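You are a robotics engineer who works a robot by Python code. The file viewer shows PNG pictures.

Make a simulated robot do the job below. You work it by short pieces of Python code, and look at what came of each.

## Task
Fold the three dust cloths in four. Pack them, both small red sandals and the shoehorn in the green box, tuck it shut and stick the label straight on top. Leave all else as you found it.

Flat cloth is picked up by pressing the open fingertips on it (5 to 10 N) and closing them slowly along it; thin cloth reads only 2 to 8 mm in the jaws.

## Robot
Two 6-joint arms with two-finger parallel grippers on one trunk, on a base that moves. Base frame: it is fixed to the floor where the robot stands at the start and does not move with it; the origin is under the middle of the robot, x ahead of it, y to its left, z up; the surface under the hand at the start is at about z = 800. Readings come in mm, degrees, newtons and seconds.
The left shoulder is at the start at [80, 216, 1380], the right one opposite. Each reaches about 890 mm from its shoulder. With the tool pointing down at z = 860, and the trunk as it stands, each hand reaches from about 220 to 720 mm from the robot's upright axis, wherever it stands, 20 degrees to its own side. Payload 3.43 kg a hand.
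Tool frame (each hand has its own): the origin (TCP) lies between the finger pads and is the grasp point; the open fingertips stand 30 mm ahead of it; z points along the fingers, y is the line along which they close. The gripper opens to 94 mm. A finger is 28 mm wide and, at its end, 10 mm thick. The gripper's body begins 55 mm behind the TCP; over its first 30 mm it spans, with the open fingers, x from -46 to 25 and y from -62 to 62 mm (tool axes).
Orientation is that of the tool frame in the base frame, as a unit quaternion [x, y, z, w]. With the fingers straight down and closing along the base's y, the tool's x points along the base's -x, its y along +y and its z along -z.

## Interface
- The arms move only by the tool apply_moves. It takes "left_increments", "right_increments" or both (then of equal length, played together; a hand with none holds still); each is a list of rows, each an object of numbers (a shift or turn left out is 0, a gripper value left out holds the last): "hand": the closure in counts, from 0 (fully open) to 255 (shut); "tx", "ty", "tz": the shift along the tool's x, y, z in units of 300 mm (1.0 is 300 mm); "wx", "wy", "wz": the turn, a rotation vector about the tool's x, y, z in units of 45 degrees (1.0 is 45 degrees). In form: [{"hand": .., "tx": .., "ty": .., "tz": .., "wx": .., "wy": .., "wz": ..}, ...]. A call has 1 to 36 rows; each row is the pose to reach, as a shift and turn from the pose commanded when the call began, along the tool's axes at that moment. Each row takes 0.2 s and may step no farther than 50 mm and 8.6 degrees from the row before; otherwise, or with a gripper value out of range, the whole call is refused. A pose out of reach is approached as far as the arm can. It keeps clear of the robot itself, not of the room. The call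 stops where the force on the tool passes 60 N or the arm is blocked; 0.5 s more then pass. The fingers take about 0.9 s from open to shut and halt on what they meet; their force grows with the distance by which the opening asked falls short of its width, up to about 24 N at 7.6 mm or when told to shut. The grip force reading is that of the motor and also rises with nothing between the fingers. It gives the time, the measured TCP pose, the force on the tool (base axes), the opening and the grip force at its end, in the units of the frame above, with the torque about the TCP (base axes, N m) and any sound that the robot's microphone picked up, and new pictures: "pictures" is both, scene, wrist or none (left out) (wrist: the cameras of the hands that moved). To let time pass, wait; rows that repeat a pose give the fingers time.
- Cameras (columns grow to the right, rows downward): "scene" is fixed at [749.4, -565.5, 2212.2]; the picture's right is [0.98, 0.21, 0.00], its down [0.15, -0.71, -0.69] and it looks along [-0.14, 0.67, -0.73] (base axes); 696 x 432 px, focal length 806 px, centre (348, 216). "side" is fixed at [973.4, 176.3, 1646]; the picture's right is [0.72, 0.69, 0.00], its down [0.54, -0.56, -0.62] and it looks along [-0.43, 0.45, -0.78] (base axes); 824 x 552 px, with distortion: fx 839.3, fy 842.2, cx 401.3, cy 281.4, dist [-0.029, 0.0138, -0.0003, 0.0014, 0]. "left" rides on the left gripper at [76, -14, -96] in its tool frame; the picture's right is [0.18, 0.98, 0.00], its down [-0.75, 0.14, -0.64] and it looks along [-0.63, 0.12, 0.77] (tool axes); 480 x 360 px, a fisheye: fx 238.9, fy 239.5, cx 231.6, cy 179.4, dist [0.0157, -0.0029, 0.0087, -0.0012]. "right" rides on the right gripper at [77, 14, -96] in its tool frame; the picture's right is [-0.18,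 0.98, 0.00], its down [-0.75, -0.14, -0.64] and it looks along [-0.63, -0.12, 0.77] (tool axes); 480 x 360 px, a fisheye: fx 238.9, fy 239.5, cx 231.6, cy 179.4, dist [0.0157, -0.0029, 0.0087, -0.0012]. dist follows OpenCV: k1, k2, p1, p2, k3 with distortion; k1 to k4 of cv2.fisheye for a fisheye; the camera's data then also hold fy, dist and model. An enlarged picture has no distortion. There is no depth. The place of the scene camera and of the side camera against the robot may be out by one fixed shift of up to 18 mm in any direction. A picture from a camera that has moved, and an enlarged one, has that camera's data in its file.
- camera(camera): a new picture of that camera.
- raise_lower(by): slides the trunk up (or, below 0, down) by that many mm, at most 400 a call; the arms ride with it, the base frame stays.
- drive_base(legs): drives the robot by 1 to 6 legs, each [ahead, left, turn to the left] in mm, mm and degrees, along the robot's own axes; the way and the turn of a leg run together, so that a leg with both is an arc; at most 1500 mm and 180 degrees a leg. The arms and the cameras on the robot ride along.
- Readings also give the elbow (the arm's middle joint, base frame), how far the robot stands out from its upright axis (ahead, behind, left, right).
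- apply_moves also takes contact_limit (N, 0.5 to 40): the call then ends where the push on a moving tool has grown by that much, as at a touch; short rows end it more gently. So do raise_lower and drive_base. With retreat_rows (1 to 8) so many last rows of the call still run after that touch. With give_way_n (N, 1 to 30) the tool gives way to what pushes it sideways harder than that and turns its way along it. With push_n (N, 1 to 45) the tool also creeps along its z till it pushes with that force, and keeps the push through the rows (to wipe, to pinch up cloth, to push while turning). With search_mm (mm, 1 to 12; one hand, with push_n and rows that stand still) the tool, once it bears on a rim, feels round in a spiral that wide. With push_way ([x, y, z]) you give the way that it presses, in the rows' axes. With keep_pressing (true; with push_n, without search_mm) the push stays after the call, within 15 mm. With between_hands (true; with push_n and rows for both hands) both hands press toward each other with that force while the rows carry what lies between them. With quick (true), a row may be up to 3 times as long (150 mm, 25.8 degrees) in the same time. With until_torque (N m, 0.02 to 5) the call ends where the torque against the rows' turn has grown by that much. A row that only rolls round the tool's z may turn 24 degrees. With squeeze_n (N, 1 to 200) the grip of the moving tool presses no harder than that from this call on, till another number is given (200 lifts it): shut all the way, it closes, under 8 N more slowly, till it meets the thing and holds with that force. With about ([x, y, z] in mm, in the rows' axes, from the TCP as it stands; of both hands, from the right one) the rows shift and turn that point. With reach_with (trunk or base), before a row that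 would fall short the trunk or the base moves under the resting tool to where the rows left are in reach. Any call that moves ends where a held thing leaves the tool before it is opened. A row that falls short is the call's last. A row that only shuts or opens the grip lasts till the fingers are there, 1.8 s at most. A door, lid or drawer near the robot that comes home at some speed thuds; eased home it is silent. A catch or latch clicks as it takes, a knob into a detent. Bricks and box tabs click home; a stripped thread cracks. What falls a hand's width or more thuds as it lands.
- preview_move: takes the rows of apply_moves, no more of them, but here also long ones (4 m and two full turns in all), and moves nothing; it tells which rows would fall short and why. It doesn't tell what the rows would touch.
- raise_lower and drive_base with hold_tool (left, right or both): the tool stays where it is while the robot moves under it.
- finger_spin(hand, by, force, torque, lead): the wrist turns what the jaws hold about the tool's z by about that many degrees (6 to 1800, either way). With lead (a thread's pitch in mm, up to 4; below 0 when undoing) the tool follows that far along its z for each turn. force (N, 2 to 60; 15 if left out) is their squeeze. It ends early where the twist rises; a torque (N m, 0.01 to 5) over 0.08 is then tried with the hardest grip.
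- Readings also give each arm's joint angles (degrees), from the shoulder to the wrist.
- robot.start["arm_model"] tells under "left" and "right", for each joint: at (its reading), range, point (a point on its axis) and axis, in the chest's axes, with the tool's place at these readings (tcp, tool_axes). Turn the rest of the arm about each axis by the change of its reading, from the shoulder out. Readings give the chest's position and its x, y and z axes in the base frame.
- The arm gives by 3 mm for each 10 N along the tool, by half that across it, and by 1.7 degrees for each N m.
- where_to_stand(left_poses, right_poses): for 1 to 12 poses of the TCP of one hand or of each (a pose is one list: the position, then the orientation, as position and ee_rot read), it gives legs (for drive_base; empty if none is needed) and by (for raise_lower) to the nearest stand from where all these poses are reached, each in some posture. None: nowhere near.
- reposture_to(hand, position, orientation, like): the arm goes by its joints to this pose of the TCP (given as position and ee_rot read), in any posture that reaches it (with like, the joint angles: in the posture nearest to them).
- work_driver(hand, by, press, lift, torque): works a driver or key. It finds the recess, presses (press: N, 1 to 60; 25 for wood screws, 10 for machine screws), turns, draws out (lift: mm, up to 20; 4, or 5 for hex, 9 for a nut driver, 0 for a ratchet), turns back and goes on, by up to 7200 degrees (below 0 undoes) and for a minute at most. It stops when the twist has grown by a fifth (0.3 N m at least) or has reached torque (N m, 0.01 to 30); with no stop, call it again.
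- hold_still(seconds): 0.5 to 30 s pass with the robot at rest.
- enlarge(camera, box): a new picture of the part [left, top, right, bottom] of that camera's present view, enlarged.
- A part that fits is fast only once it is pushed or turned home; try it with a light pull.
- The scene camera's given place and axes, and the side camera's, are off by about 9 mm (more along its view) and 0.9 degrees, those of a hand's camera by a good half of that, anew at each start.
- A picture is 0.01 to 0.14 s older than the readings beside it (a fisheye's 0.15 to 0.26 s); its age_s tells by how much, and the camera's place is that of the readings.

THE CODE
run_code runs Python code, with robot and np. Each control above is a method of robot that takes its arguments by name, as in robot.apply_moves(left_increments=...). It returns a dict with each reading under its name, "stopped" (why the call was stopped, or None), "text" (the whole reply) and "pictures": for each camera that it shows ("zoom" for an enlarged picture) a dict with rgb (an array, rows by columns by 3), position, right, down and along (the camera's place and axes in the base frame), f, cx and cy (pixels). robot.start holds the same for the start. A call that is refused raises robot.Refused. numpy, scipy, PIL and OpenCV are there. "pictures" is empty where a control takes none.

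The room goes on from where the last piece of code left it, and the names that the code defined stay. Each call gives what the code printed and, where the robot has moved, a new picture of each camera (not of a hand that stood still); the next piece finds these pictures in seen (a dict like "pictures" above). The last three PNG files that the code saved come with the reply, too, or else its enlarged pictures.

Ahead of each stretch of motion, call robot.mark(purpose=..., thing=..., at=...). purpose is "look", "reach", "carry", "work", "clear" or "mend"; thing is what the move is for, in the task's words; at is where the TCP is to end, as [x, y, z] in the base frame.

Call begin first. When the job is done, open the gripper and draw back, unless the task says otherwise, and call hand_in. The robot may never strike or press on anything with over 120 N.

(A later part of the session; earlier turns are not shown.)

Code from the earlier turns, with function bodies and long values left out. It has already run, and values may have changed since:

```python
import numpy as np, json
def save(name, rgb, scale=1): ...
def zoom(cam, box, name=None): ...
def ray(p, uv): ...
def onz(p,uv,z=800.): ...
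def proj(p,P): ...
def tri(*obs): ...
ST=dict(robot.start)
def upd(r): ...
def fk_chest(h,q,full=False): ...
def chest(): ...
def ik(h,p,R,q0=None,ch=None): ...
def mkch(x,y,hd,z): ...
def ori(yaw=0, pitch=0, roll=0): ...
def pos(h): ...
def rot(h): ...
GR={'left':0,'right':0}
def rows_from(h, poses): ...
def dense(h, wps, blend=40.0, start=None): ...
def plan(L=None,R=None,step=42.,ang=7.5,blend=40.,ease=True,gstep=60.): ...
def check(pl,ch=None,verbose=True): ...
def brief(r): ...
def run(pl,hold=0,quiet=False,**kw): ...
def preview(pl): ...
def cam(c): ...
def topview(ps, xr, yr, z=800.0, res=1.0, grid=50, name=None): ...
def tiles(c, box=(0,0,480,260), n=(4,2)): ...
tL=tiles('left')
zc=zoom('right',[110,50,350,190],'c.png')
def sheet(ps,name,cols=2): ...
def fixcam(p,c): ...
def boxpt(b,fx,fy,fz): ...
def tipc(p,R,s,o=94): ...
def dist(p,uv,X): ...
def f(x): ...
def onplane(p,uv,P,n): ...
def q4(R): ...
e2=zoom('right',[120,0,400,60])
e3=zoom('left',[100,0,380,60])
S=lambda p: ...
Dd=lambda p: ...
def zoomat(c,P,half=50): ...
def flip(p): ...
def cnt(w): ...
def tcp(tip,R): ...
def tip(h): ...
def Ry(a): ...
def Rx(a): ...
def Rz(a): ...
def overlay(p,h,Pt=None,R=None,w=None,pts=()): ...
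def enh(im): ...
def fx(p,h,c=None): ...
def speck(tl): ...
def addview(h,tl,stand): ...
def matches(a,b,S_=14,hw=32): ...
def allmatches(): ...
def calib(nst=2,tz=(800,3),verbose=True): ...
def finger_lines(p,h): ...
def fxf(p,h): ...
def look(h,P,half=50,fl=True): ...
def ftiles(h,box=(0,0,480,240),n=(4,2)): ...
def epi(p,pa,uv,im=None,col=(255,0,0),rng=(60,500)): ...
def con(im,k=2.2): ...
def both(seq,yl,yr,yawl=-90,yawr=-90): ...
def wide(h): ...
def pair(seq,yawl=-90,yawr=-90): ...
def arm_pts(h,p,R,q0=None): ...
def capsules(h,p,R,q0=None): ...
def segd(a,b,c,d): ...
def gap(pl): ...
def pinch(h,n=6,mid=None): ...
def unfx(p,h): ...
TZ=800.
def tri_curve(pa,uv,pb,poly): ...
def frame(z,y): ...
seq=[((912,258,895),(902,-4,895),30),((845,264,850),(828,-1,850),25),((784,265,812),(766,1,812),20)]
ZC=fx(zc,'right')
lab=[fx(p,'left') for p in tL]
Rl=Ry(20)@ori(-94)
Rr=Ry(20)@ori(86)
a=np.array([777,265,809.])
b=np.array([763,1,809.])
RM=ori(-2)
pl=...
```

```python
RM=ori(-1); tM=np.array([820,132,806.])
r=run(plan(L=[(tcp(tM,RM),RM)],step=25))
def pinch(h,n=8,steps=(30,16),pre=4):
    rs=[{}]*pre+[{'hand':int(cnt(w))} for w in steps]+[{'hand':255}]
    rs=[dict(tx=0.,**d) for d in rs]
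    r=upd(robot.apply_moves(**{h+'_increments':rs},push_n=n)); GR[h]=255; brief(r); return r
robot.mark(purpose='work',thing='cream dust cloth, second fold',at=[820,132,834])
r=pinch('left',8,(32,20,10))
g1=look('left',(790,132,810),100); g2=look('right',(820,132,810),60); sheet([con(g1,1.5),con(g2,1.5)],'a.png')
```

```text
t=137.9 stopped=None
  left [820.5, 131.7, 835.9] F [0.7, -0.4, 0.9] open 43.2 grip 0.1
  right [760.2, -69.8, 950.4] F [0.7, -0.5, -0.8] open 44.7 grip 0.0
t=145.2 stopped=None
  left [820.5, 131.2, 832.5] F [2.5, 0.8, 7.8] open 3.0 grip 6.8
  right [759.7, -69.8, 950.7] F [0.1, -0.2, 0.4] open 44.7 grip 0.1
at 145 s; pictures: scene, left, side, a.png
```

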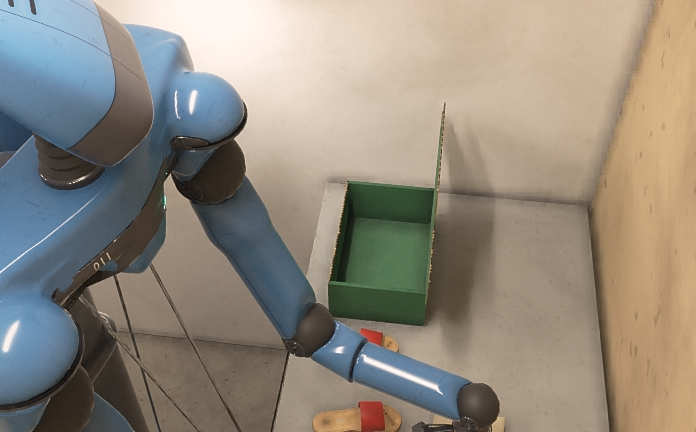

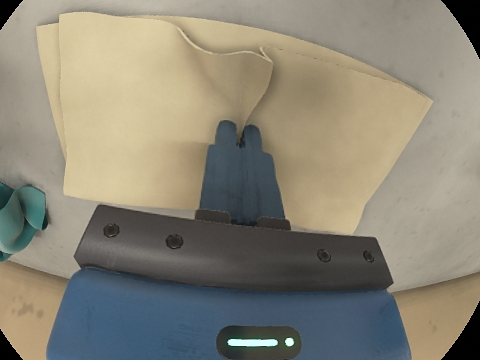

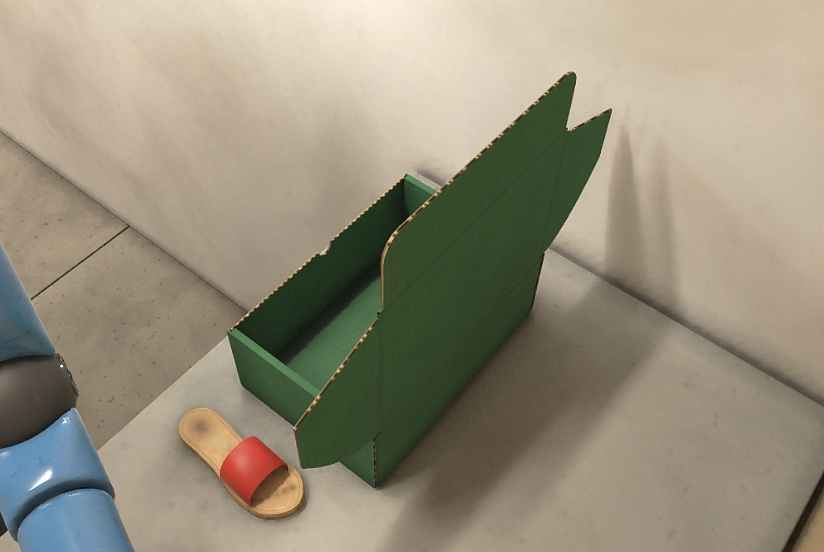

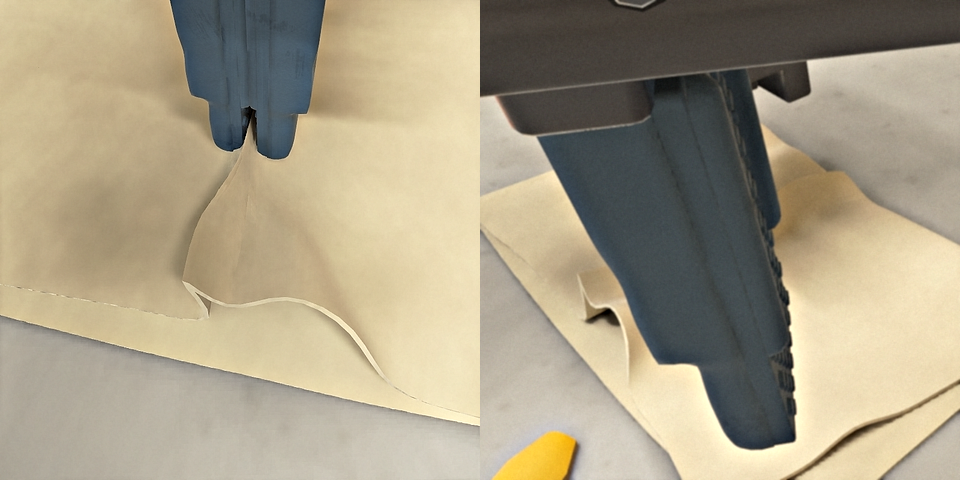

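```python
robot.mark(purpose='mend',thing='cream dust cloth',at=[820,132,833])
r=upd(robot.apply_moves(left_increments=[dict(tx=0.,hand=int(cnt(24))),dict(tx=0.,hand=int(cnt(45)))])); GR['left']=cnt(45); brief(r)
r=run(plan(L=[(pos('left')+[0,0,25],None),(tcp((840,95,880),ori(-5)),ori(-5),cnt(40))],step=20,blend=10))
tl=wide('left'); tr=wide('right')
topview(tl,(720,940),(-60,320),z=TZ+2,res=.5,name='a.png'); topview(tr,(720,940),(-60,320),z=TZ+2,res=.5,name='b.png')
```

```text
t=147.2 stopped=None
  left [820.8, 131.4, 833.0] F [1.5, 0.1, 1.4] open 45.3 grip 0.1
  right [760.2, -69.9, 950.4] F [0.1, -0.6, 0.3] open 44.7 grip 0.1
t=149.0 stopped=None
  left [839.0, 95.6, 906.8] F [-0.2, 0.1, 0.6] open 39.6 grip 0.2
  right [760.2, -69.7, 950.4] F [0.1, -0.5, 0.4] open 44.7 grip 0.2
at 149 s; pictures: scene, left, side, a.png, b.png
```

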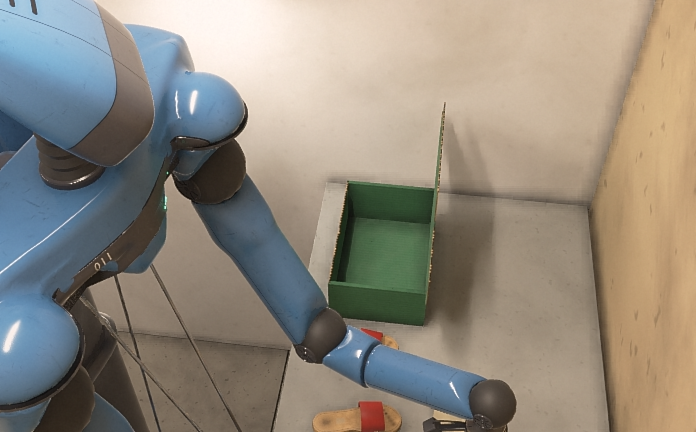

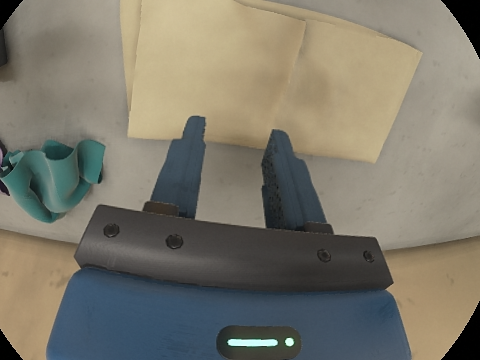

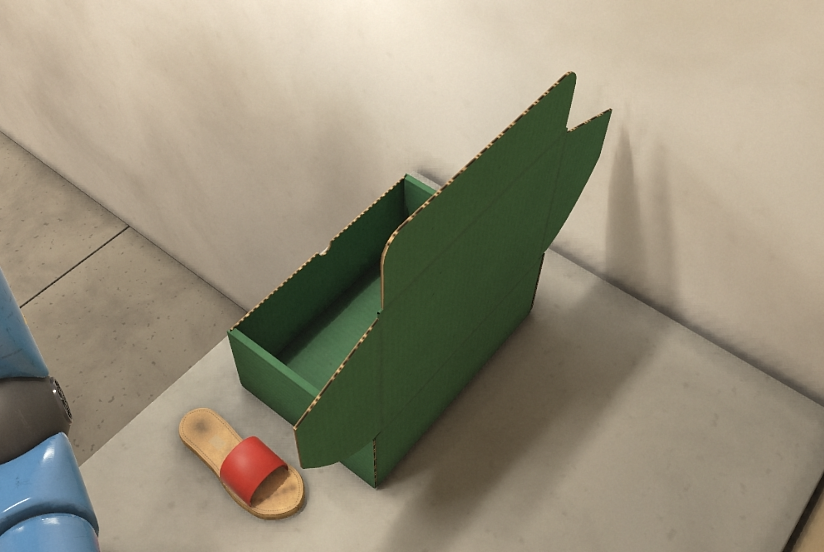

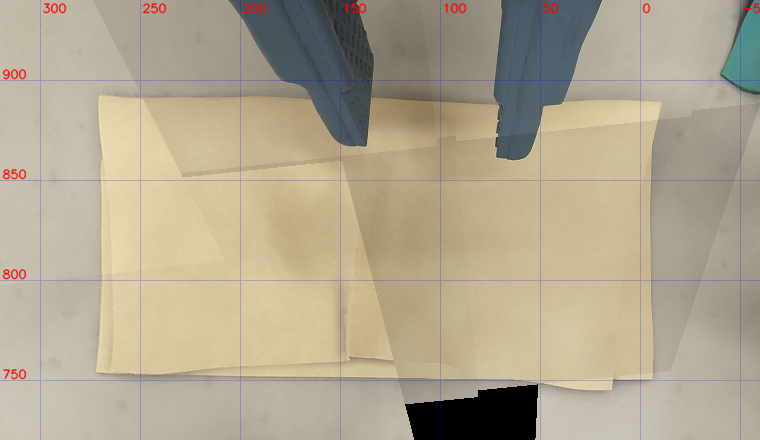

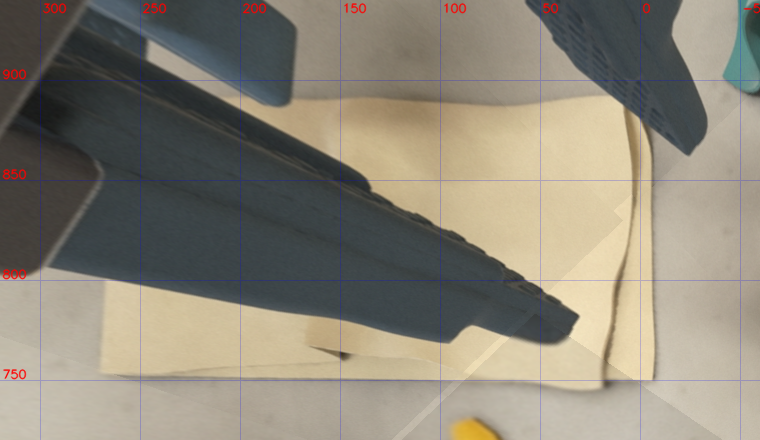

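```python
RN=Rx(1.5)@ori(0); tN=np.array([764,25,805.])
RF=ori(178); tF=np.array([876,19,806.])
cp,cR=chest(); chl=(cp+[0,0,-80],cR)
RNl=Rx(-24)@Ry(12)@ori(0)
print(ik('left',tcp(tN,RN),RN,None,chl), ik('left',tcp(tN+[0,0,20],RNl),RNl,None,chl), ik('right',tcp(tF,RF),RF,[-25,40,0,40,0,-85,-150],chl))
pl=plan(L=[(tcp(tN+[0,0,80],RN),RN,cnt(46))],R=[((835,-120,975),ori(150,0),cnt(40))],step=25); check(pl); gap(pl)
save_cp=ST['chest position']; ST['chest position']=list(chl[0]); jr=ST['right_joint angles']; ST['right_joint angles']=[-25,40,0,40,0,-85,-150]
gap({'left':[(tcp(tN+[0,0,20],RNl),RNl)],'right':[(tcp(tF,RF),RF)]}); gap({'left':[(tcp(tN,RN),RN)],'right':[((835,-120,895),ori(150,0))]})
ST['chest position']=save_cp; ST['right_joint angles']=jr
```

```text
(array([ -22. ,   19.9,    0. ,   89.1,   -1.4, -109.7,   29.7]), 7.952792296313438e-09) (array([-12.8,   6.3,   0. , 106.9,  17.3, -92.5,  27.4]), 1.1745716833910414e-11) (array([ -26.4,   47.9,    0. ,   41. ,    0. ,  -88.9, -159.8]), 2.0227975665809308e-08)
left 14 rows; worst ik err 0.0 
   qmin [ -22.    19.9    0.    79.2   -1.4 -109.7   14.1] qmax [ -10.6   25.3    0.    89.1    0.  -104.4   29.7] 
   qend [ -22.    19.9    0.    89.1   -1.4 -109.7   29.7]
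right 14 rows; worst ik err 0.0 
   qmin [ -15.6   16.8    0.    77.6   -0.  -112.  -144.5] qmax [ -13.6   33.7    0.    99.2   11.3 -105.9  -47.5] 
   qend [ -13.6   33.7    0.    77.6   -0.  -111.3 -144.5]
least gap between arms 31 (parts 3,5) at row 10
least gap between arms 30 (parts 3,1) at row 0
least gap between arms 35 (parts 3,5) at row 0
at 149 s; pictures: none, as the robot has not moved
```

```python
robot.mark(purpose='reach',thing='cream dust cloth, end of the strip',at=[764,25,835])
pl=plan(L=[(tcp(tN+[0,0,84],RN),RN,cnt(46))],R=[((845,-120,985),ori(150,0),cnt(40))],step=25)
r=run(pl)
r=upd(robot.raise_lower(by=-80)); brief(r)
g1=look('left',(770,25,802),80); save('a.png',overlay(dict(g1,rgb=con(g1,1.6)),'left',(764,25,802),RN,ST['left_opening']),1.5)
```

```text
t=152.1 stopped=None
  left [764.0, 23.8, 918.5] F [2.4, 0.4, 1.3] open 45.6 grip 0.1
  right [844.2, -120.4, 984.6] F [0.7, 0.3, -0.8] open 41.7 grip 0.1
t=153.6 stopped=None
  left [764.5, 24.2, 838.8] F [2.3, -0.4, 0.2] open 45.6 grip 0.1
  right [844.6, -119.9, 905.1] F [0.6, 0.9, -1.0] open 41.7 grip 0.1
at 154 s; pictures: scene, right, left, side, a.png
```

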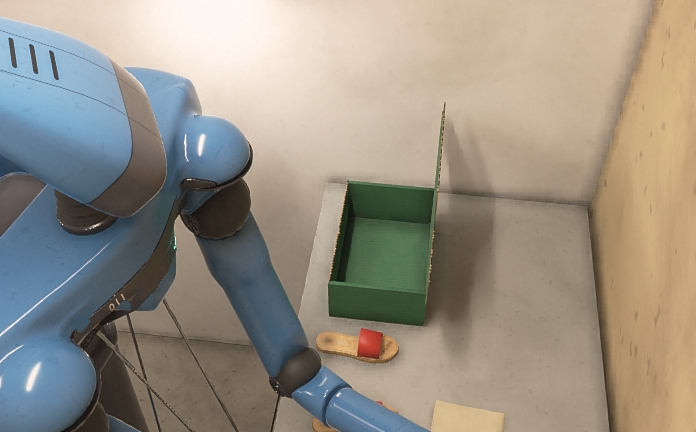

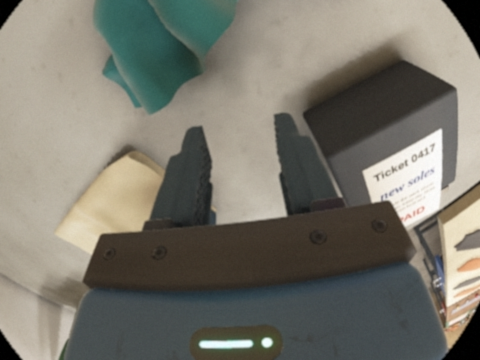

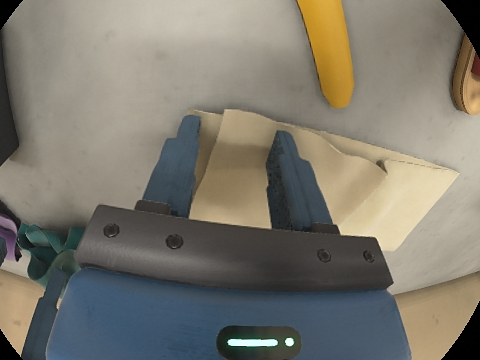

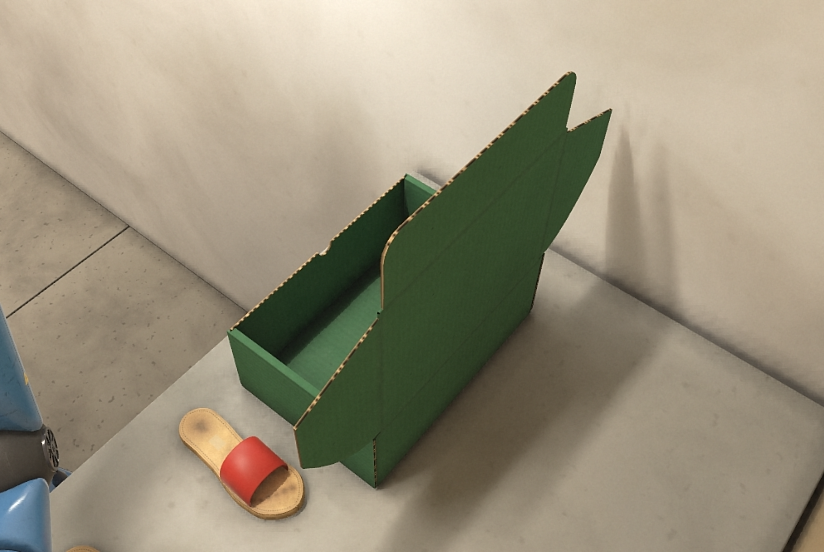

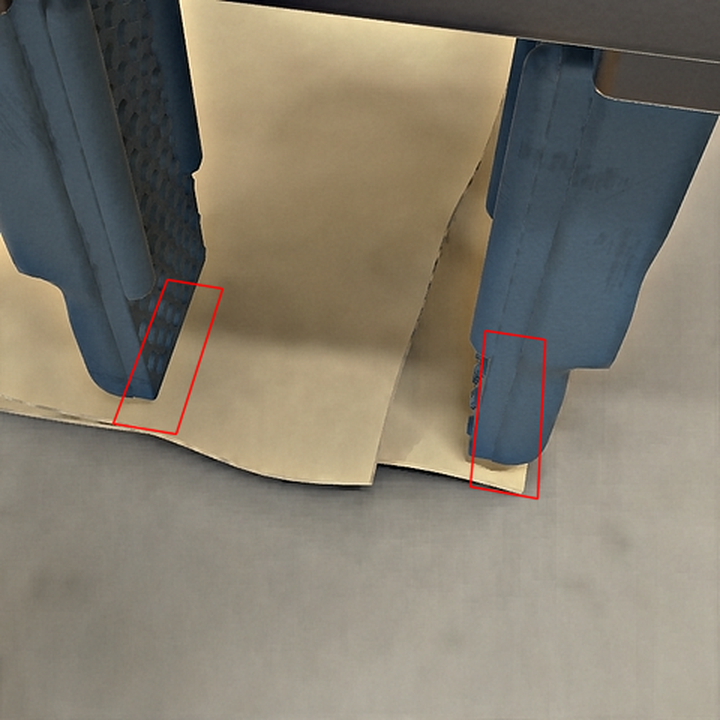

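```python
robot.mark(purpose='work',thing='cream dust cloth, second fold',at=[764,25,832])
r=run(plan(L=[(tcp((764,25,803.5),RN),RN)],step=25),quiet=True)
r=pinch('left',8,(30,14))
g1=look('left',(775,25,805),80); g2=look('right',(790,25,805),50); sheet([con(g1,1.5),con(g2,1.5)],'a.png')
```

```text
t=158.1 stopped=None
  left [764.1, 24.3, 832.7] F [1.1, 0.4, 7.6] open 11.7 grip 23.9
  right [844.0, -119.7, 904.9] F [0.3, 0.0, -0.7] open 41.7 grip 0.0
at 158 s; pictures: scene, left, side, a.png
```

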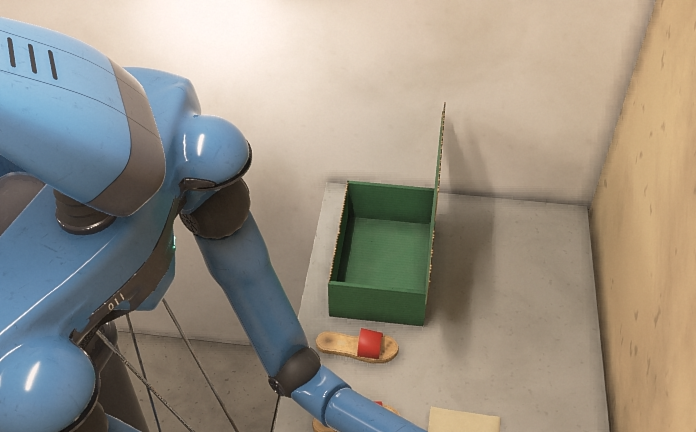

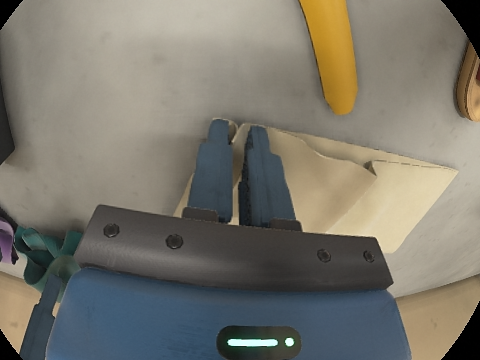

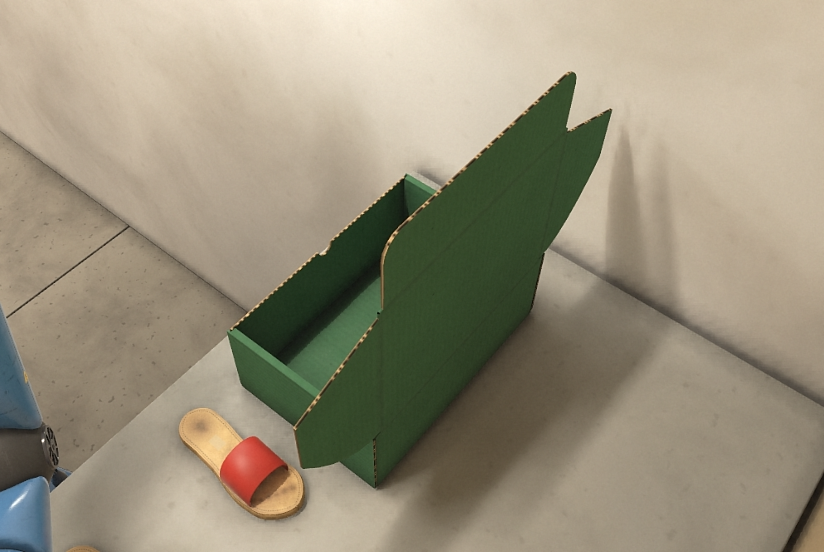

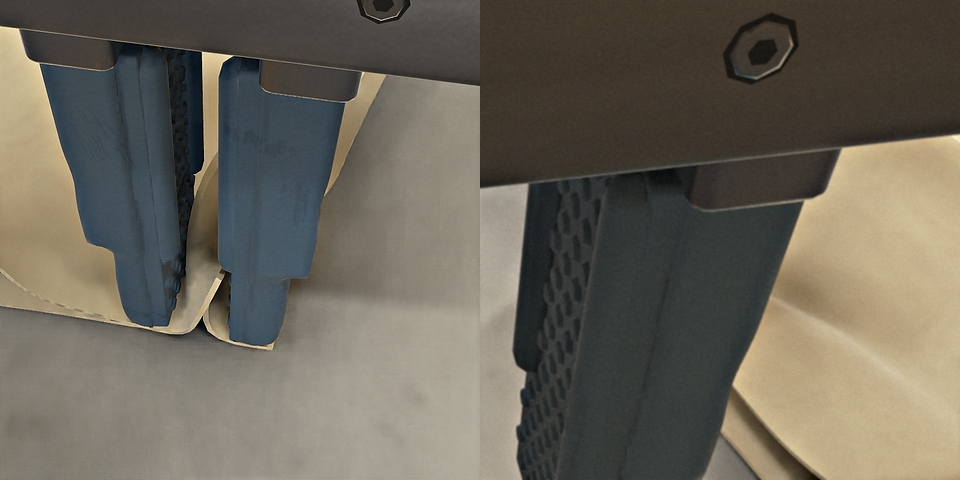

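```python
p=pos('left'); r=run({'left':[(p+[0,0,3],RN,255)]*4})
pl=plan(L=[(tcp((764,22,818),RNl),RNl),(tcp((764,22,818),RNl),RNl)],R=[((855,-90,900),ori(160)),(tcp(tF+[0,-6,30],RF),RF,cnt(38))],step=25,ang=6)
if ST['left_opening']>1 and check(pl) and gap(pl)>10:
    robot.mark(purpose='reach',thing='cream dust cloth, end of the fold',at=[876,15,833])
    r=run(pl)
    g1=look('left',(790,25,810),90); g2=look('right',(876,15,803),80); sheet([con(g1,1.5),overlay(dict(g2,rgb=con(g2,1.5)),'right',(876,19,802),RF,38)],'a.png')
```

```text
t=159.0 stopped=None
  left [763.8, 24.3, 832.9] F [1.4, 0.2, 2.7] open 11.7 grip 24.4
  right [844.4, -119.9, 904.7] F [0.3, -0.1, -0.9] open 41.7 grip 0.0
left 10 rows; worst ik err 0.0 
   qmin [ -21.1    6.2    0.    91.3    0.5 -107.9   27.4] qmax [-13.2  18.3   0.  105.8  17.2 -91.2  29.5] 
   qend [-13.2   6.2   0.  105.8  17.2 -91.2  27.4]
right 10 rows; worst ik err 0.0 
   qmin [ -25.8   36.1    0.    48.7   -0.2 -111.4 -160.3] qmax [ -13.9   46.7    0.    75.1    0.   -95.4 -145.1] 
   qend [ -25.8   46.7    0.    48.7    0.   -95.4 -160.3]
least gap between arms 34 (parts 5,5) at row 9
t=161.4 stopped=None
  left [757.8, 33.6, 843.9] F [0.9, 0.7, 0.3] open 11.4 grip 23.3
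  right [874.5, 13.6, 866.4] F [-0.2, -1.9, -0.4] open 38.7 grip 0.1
at 161 s; pictures: scene, right, left, side, a.png
```

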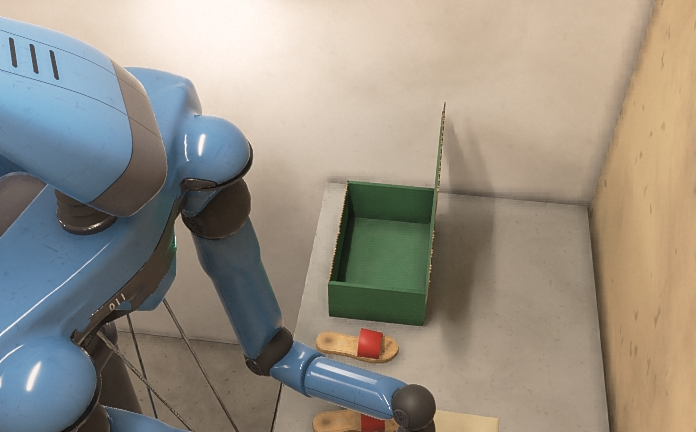

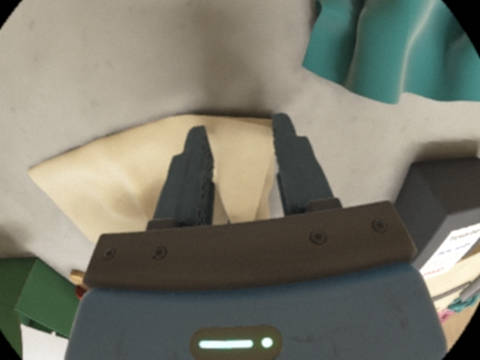

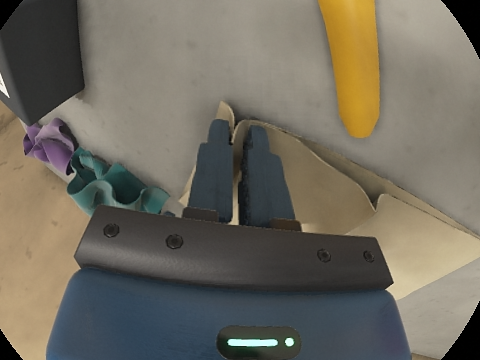

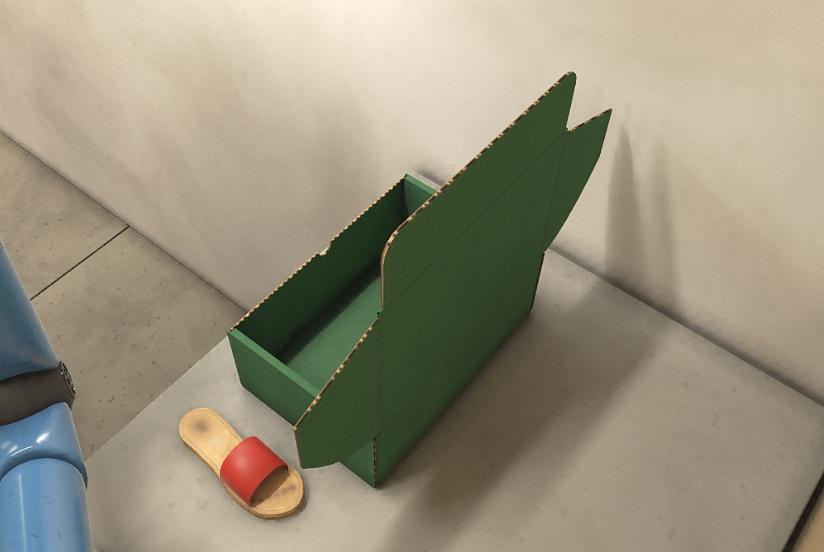

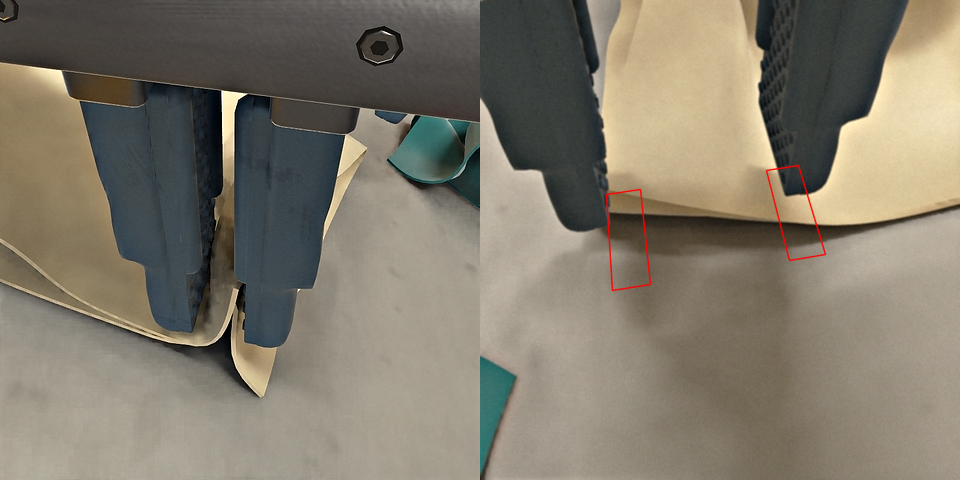

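```python
E,e=tri((g1,(365,150)),(g2,(128,213))); print(E,e)
print([onz(g2,u,803) for u in [(128,213),(250,219),(360,224),(470,205)]], [onz(g2,u,803) for u in [(125,150),(135,30)]])
h2=look('right',E,45); h1=look('left',E,30); sheet([con(h1,2),con(h2,2)],'a.png')
```

```text
[872.2 -13.4 815.6] [5. 5.]
[array([867.5,  -9.3, 803. ]), array([876.2,  24.2, 803. ]), array([883.9,  54.3, 803. ]), array([884.8,  87.5, 803. ])] [array([846.7,  -8.1, 803. ]), array([797.7,   0.1, 803. ])]
at 161 s; pictures: a.png
```

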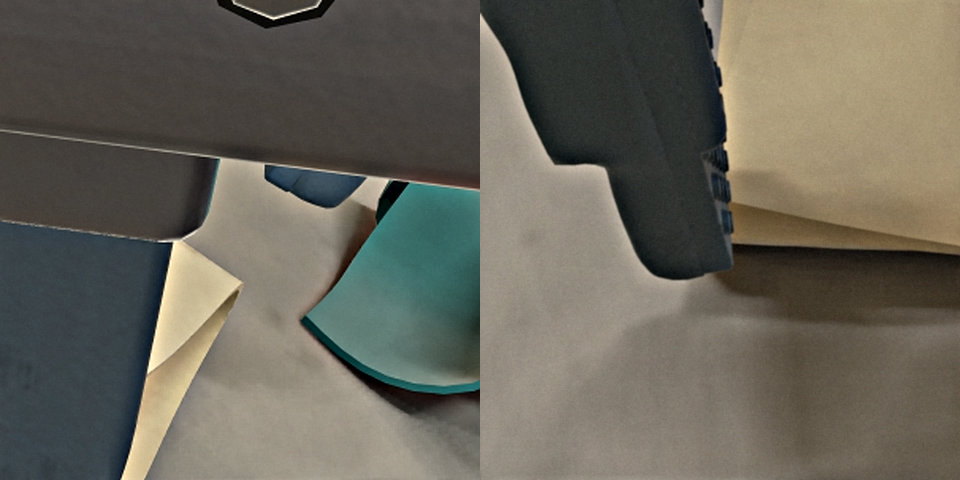

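```python
E,e=tri_curve(h1,(240,285),h2,[(480,244),(252,204),(100,177)]); print(E,e)
tF=np.array([E[0]-10,E[1]+8+19,804.])
print(tF, ik('right',tcp(tF,RF),RF))
pl=plan(R=[(tcp(tF,RF),RF)],step=15); 
if gap(pl)>10 and e<3:
    r=run(pl)
    r=pinch('right',8,(26,14))
    p=pos('right'); r=run({'right':[(p+[0,0,4],RF,255)]*2+[(p+[0,0,12],RF,255)]*2})
    g1=look('left',tip('right'),45); g2=look('right',tip('right'),70); sheet([con(g1,1.5),con(g2,1.5)],'a.png')
```

```text
[866.3 -16.3 820. ] 0.09319711144481732
[856.3  10.7 804. ] (array([ -26.2,   41.9,    0. ,   52. ,    0. ,  -93.9, -160. ]), 1.2297854713764363e-12)
least gap between arms 15 (parts 5,3) at row 3
t=162.7 stopped=None
  left [757.7, 33.6, 843.9] F [0.7, 0.7, 0.4] open 11.4 grip 23.4
  right [857.5, 9.9, 833.7] F [1.6, 0.7, 1.5] open 37.8 grip 0.0
t=170.3 stopped=None
  left [757.4, 33.6, 844.2] F [0.4, 1.0, -0.3] open 11.4 grip 24.0
  right [857.9, 10.8, 833.0] F [-0.4, 1.8, 7.7] open 5.4 grip 4.2
t=171.5 stopped=None
  left [757.8, 33.5, 844.0] F [0.4, 1.1, -0.3] open 11.4 grip 23.7
  right [857.3, 10.2, 841.2] F [0.2, -0.1, -0.1] open 3.3 grip 23.6
at 172 s; pictures: scene, right, side, a.png
```

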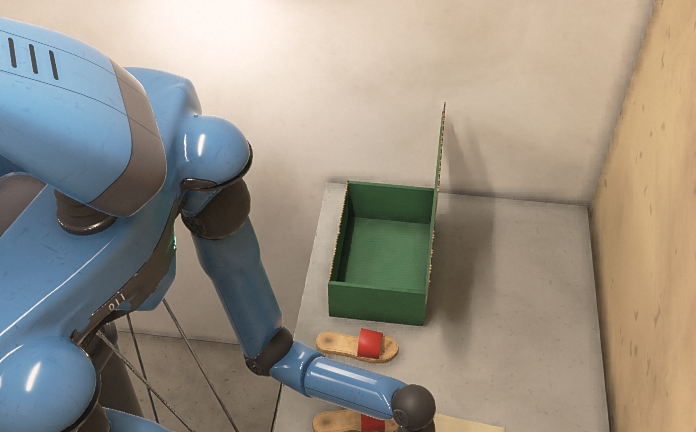

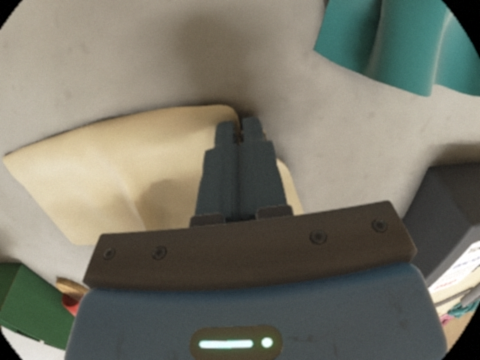

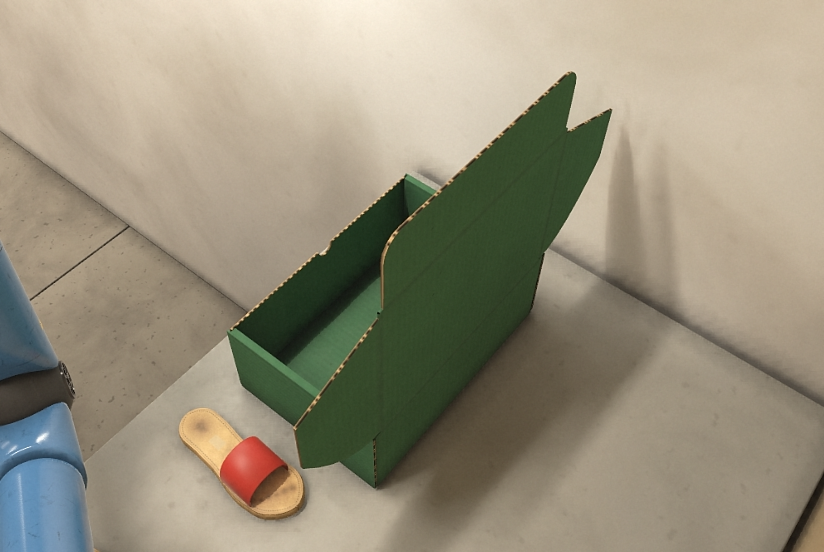

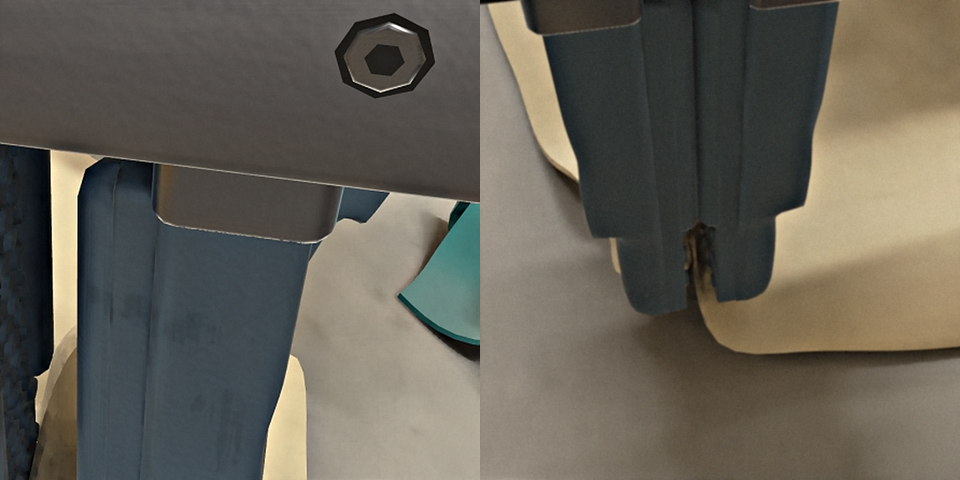

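```python
def pairpose(c,phi,sep,Rl,Rr):
    d=Rz(phi)@np.array([1.,0,0])*sep/2; c=np.array(c,float)
    return (tcp(c-d,Rl),Rl),(tcp(c+d,Rr),Rr)
robot.mark(purpose='work',thing='cream dust cloth, second fold',at=[805,283,1120])
r=upd(robot.raise_lower(by=80)); brief(r)
W=[pairpose((815,110,1000),-20,104,Rx(-20)@Ry(27)@ori(-20),Rx(12)@Ry(14)@ori(160)),
   pairpose((835,190,1090),-55,108,Rx(-10)@Ry(37)@ori(-55),Rx(14)@Ry(30)@ori(125)),
   pairpose((820,228,1095),-90,110,Ry(36)@ori(-90),Rx(9)@Ry(36)@ori(90))]
pl=plan(L=[w[0] for w in W],R=[w[1] for w in W],step=28,blend=50); ok=check(pl); g=gap(pl)
g1=look('left',(790,60,850),110); g2=look('right',(830,60,850),110); sheet([con(g1,1.5),con(g2,1.5)],'a.png')
```

```text
t=173.1 stopped=None
  left [757.7, 33.8, 923.8] F [0.2, 1.0, 0.7] open 11.4 grip 23.6
  right [857.3, 10.4, 920.7] F [1.0, -2.3, 1.3] open 3.3 grip 23.6
left 18 rows; worst ik err 0.0 
   qmin [ -12.5    1.4    0.   108.2    3.1 -112.   -92.8] qmax [ 13.1  14.1   0.  136.3  16.2 -92.7  25.3] 
   qend [  13.1   14.1    0.   133.5    3.1 -111.7  -92.8]
right 18 rows; worst ik err 0.0 
   qmin [ -47.4   34.3    0.    56.   -16.   -98.7 -157.8] qmax [-26.6  41.4   0.   97.    5.2 -95.5 -54.8] 
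   qend [-47.4  34.3   0.   97.  -16.  -97.2 -54.8]
least gap between arms 14 (parts 5,5) at row 17
at 173 s; pictures: scene, right, left, side, a.png
```

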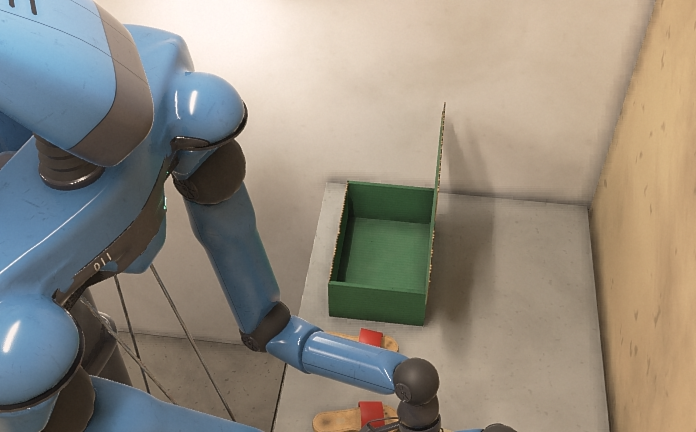

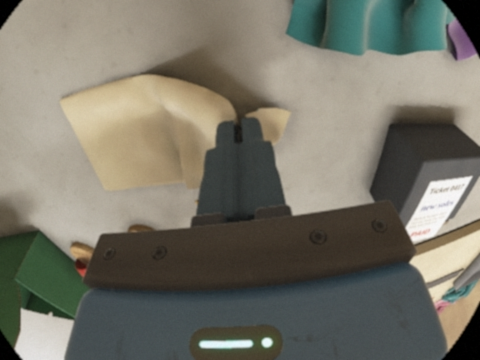

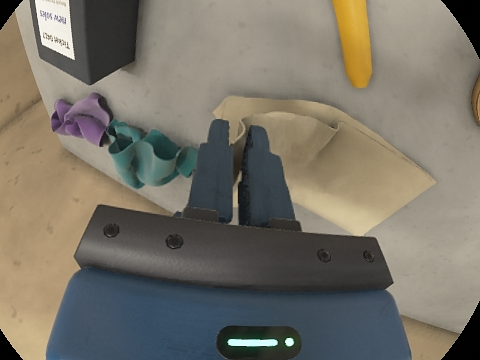

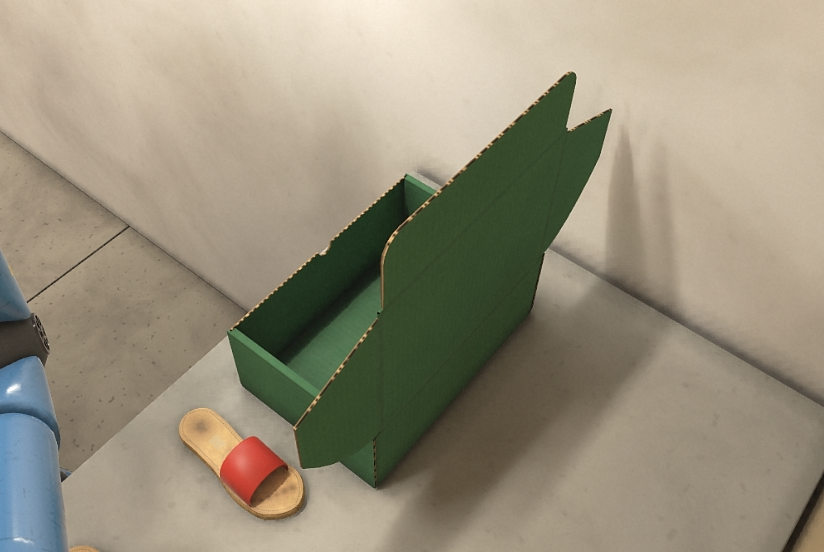

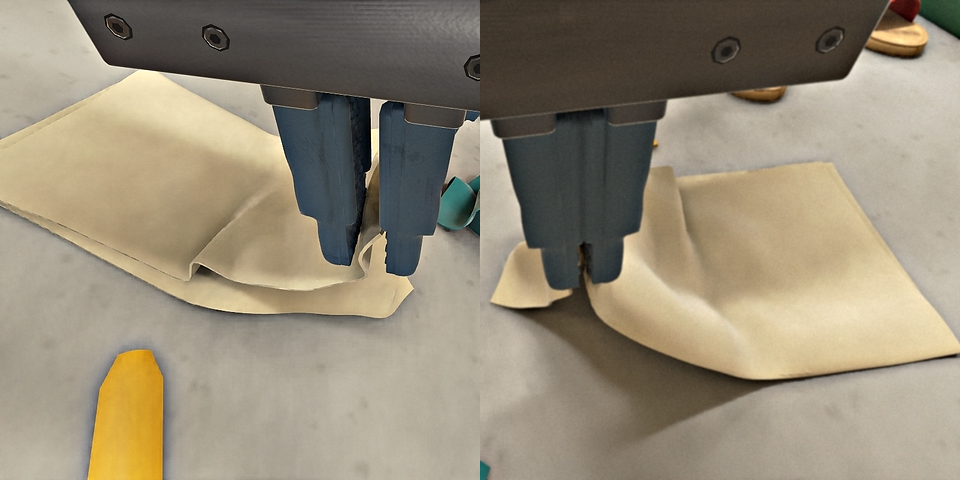

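```python
RRh=Rx(5)@Ry(22)@ori(172); RV=ori(-8,55)
pl=plan(L=[(pos('left')+[-4,0,0],None,cnt(40)),((725,60,945),ori(-5,35,-8),cnt(56)),((715,85,940),RV,cnt(60))],R=[(pos('right')+[0,0,3],None),(tcp((875,35,965),Rx(3)@Ry(12)@ori(175)),Rx(3)@Ry(12)@ori(175)),(tcp((890,60,1045),RRh),RRh)],step=28,blend=20)
if check(pl) and gap(pl)>10:
    robot.mark(purpose='mend',thing='cream dust cloth',at=[879,58,1073])
    r=run(pl,hold=3); r=upd(robot.hold_still(seconds=1.))
    g1=look('left',(860,70,910),110); g2=look('right',(850,70,900),100); sheet([con(g1,1.6),con(g2,1.6)],'a.png')
```

```text
left 10 rows; worst ik err 0.0 
   qmin [-29.4 -18.    0.  105.8 -29.4 -91.9  23.3] qmax [-13.3   6.2   0.  122.   17.  -55.4  35.7] 
   qend [-29.4 -18.    0.  120.8 -29.4 -55.4  35.7]
right 10 rows; worst ik err 0.0 
   qmin [ -31.    38.4    0.    52.9   -4.1 -100.  -160.1] qmax [ -26.3   42.2    0.    82.5   -0.4  -95.2 -149.7] 
   qend [ -31.    39.7    0.    82.5   -4.1 -100.  -149.7]
least gap between arms 16 (parts 5,5) at row 0
t=175.7 stopped=None
  left [714.6, 84.5, 940.0] F [1.2, 1.5, 0.3] open 60.9 grip 0.0
  right [878.7, 56.7, 1073.4] F [0.3, -1.5, -2.1] open 3.3 grip 24.0
at 177 s; pictures: scene, right, left, side, a.png
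```

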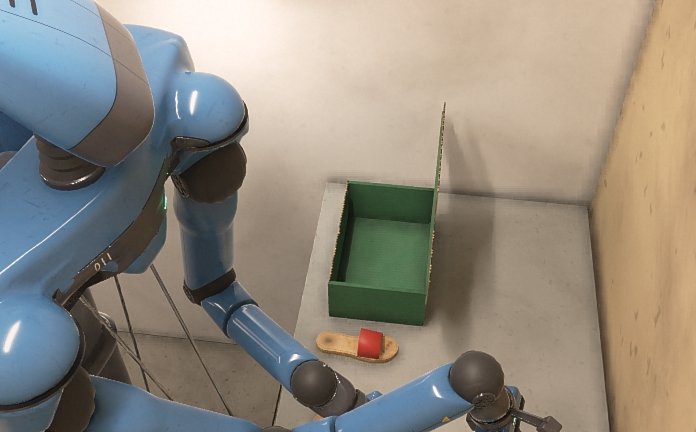

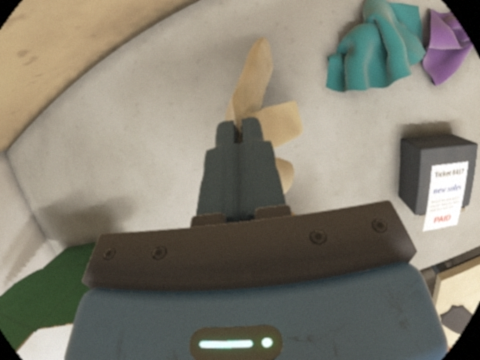

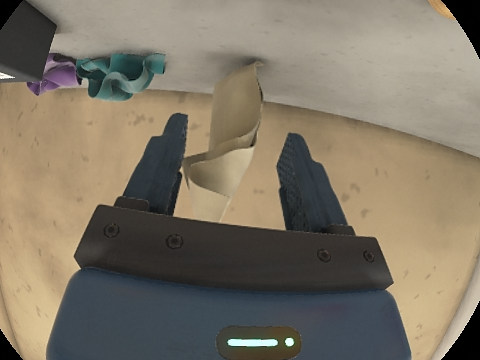

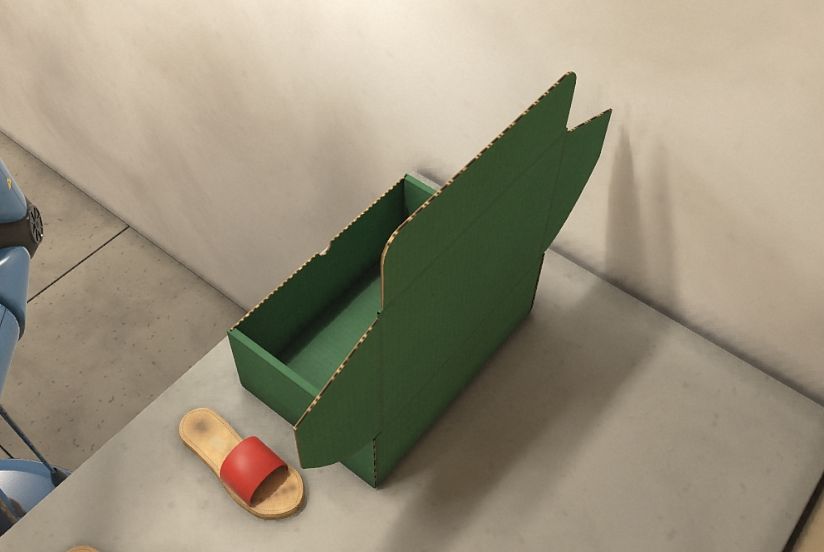

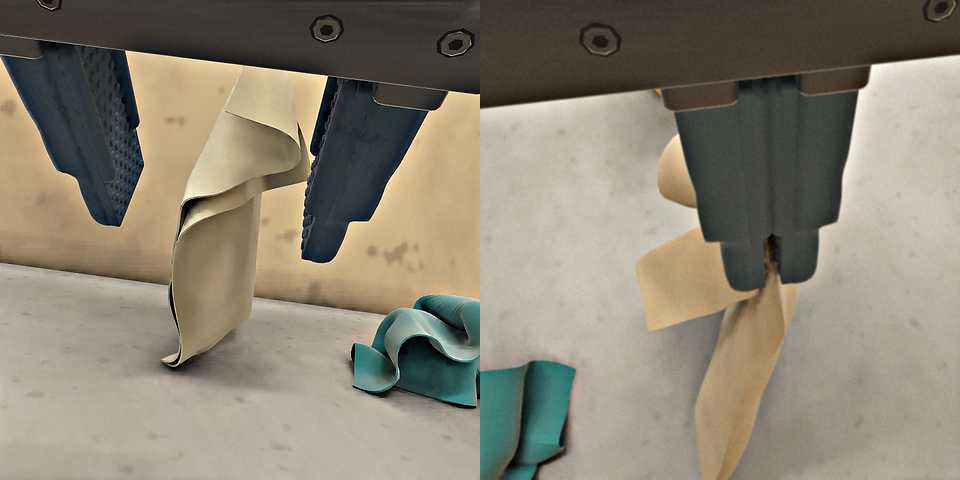

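```python
h1=flip(fx(zoom('left',[165,125,265,225]),'left')); h2=flip(fx(zoom('right',[210,70,330,200]),'right'))
sheet([con(h1,1.8),con(h2,1.8)],'a.png')
for u in [(168,330),(155,262)]: print([onz(g2,u,z) for z in (920,960,1000,1030)])
for u in [(225,108),(308,180),(298,150),(183,203)]: print(u,[onplane(g1,u,np.array([x,0,0.]),np.array([1.,0,0])) for x in (820,850,880)])
```

```text
[array([897.8,  16. , 920. ]), array([899.6,  17.5, 960. ]), array([ 901.4,   19. , 1000. ]), array([ 902.8,   20.1, 1030. ])]
[array([862.1,  16.3, 920. ]), array([869.2,  17.8, 960. ]), array([ 876.3,   19.2, 1000. ]), array([ 881.6,   20.3, 1030. ])]
(225, 108) [array([820. ,  84.1, 973.4]), array([850. ,  83.7, 978.8]), array([880. ,  83.3, 984.1])]
(308, 180) [array([820. ,  32. , 940.8]), array([850. ,  24.8, 941.9]), array([880. ,  17.7, 943. ])]
(298, 150) [array([820. ,  39.9, 956.5]), array([850. ,  33.8, 959.7]), array([880. ,  27.6, 962.8])]
(183, 203) [array([820. ,  98.7, 917.4]), array([850. , 100.2, 915.6]), array([880. , 101.7, 913.7])]
at 178 s; pictures: a.png
```

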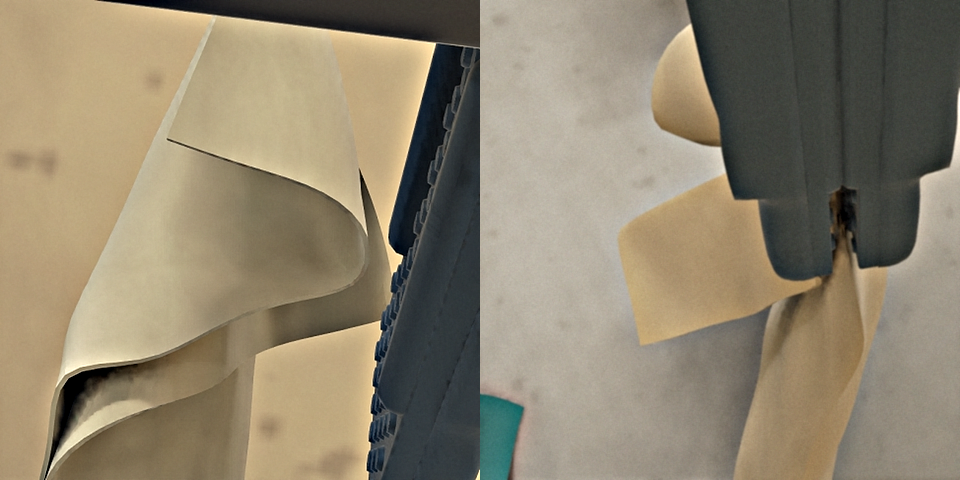

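```python
H1=h1; RV=ori(-55,58)
pl=plan(L=[((745,165,985),RV,cnt(40))],step=30)
if check(pl) and gap(pl)>10:
    robot.mark(purpose='mend',thing='cream dust cloth corner',at=[805,105,985])
    r=run(pl,hold=1)
    h1=look('left',(830,84,975),70); im=epi(h1,H1,(167,140),con(h1,2),rng=(120,300)); im=epi(h1,H1,(300,183),im,(0,0,255),rng=(120,300)); im=epi(h1,H1,(213,20),im,(0,160,0),rng=(120,300))
    sheet([con(h1,2),im],'a.png')
```

```text
left 8 rows; worst ik err 0.0 
   qmin [-26.2 -20.6   0.  119.4 -24.3 -81.8 -59.1] qmax [ 18.4  -8.6   0.  125.1  51.1 -48.1  29.2] 
   qend [ 18.4  -8.6   0.  119.4  51.1 -81.8 -59.1]
least gap between arms 100 (parts 1,1) at row 0
t=179.8 stopped=None
  left [745.0, 166.0, 985.1] F [0.2, 2.2, -0.9] open 41.4 grip 0.0
  right [878.4, 56.8, 1073.7] F [0.6, -1.8, -0.9] open 3.3 grip 24.0
at 180 s; pictures: scene, left, side, a.png
```

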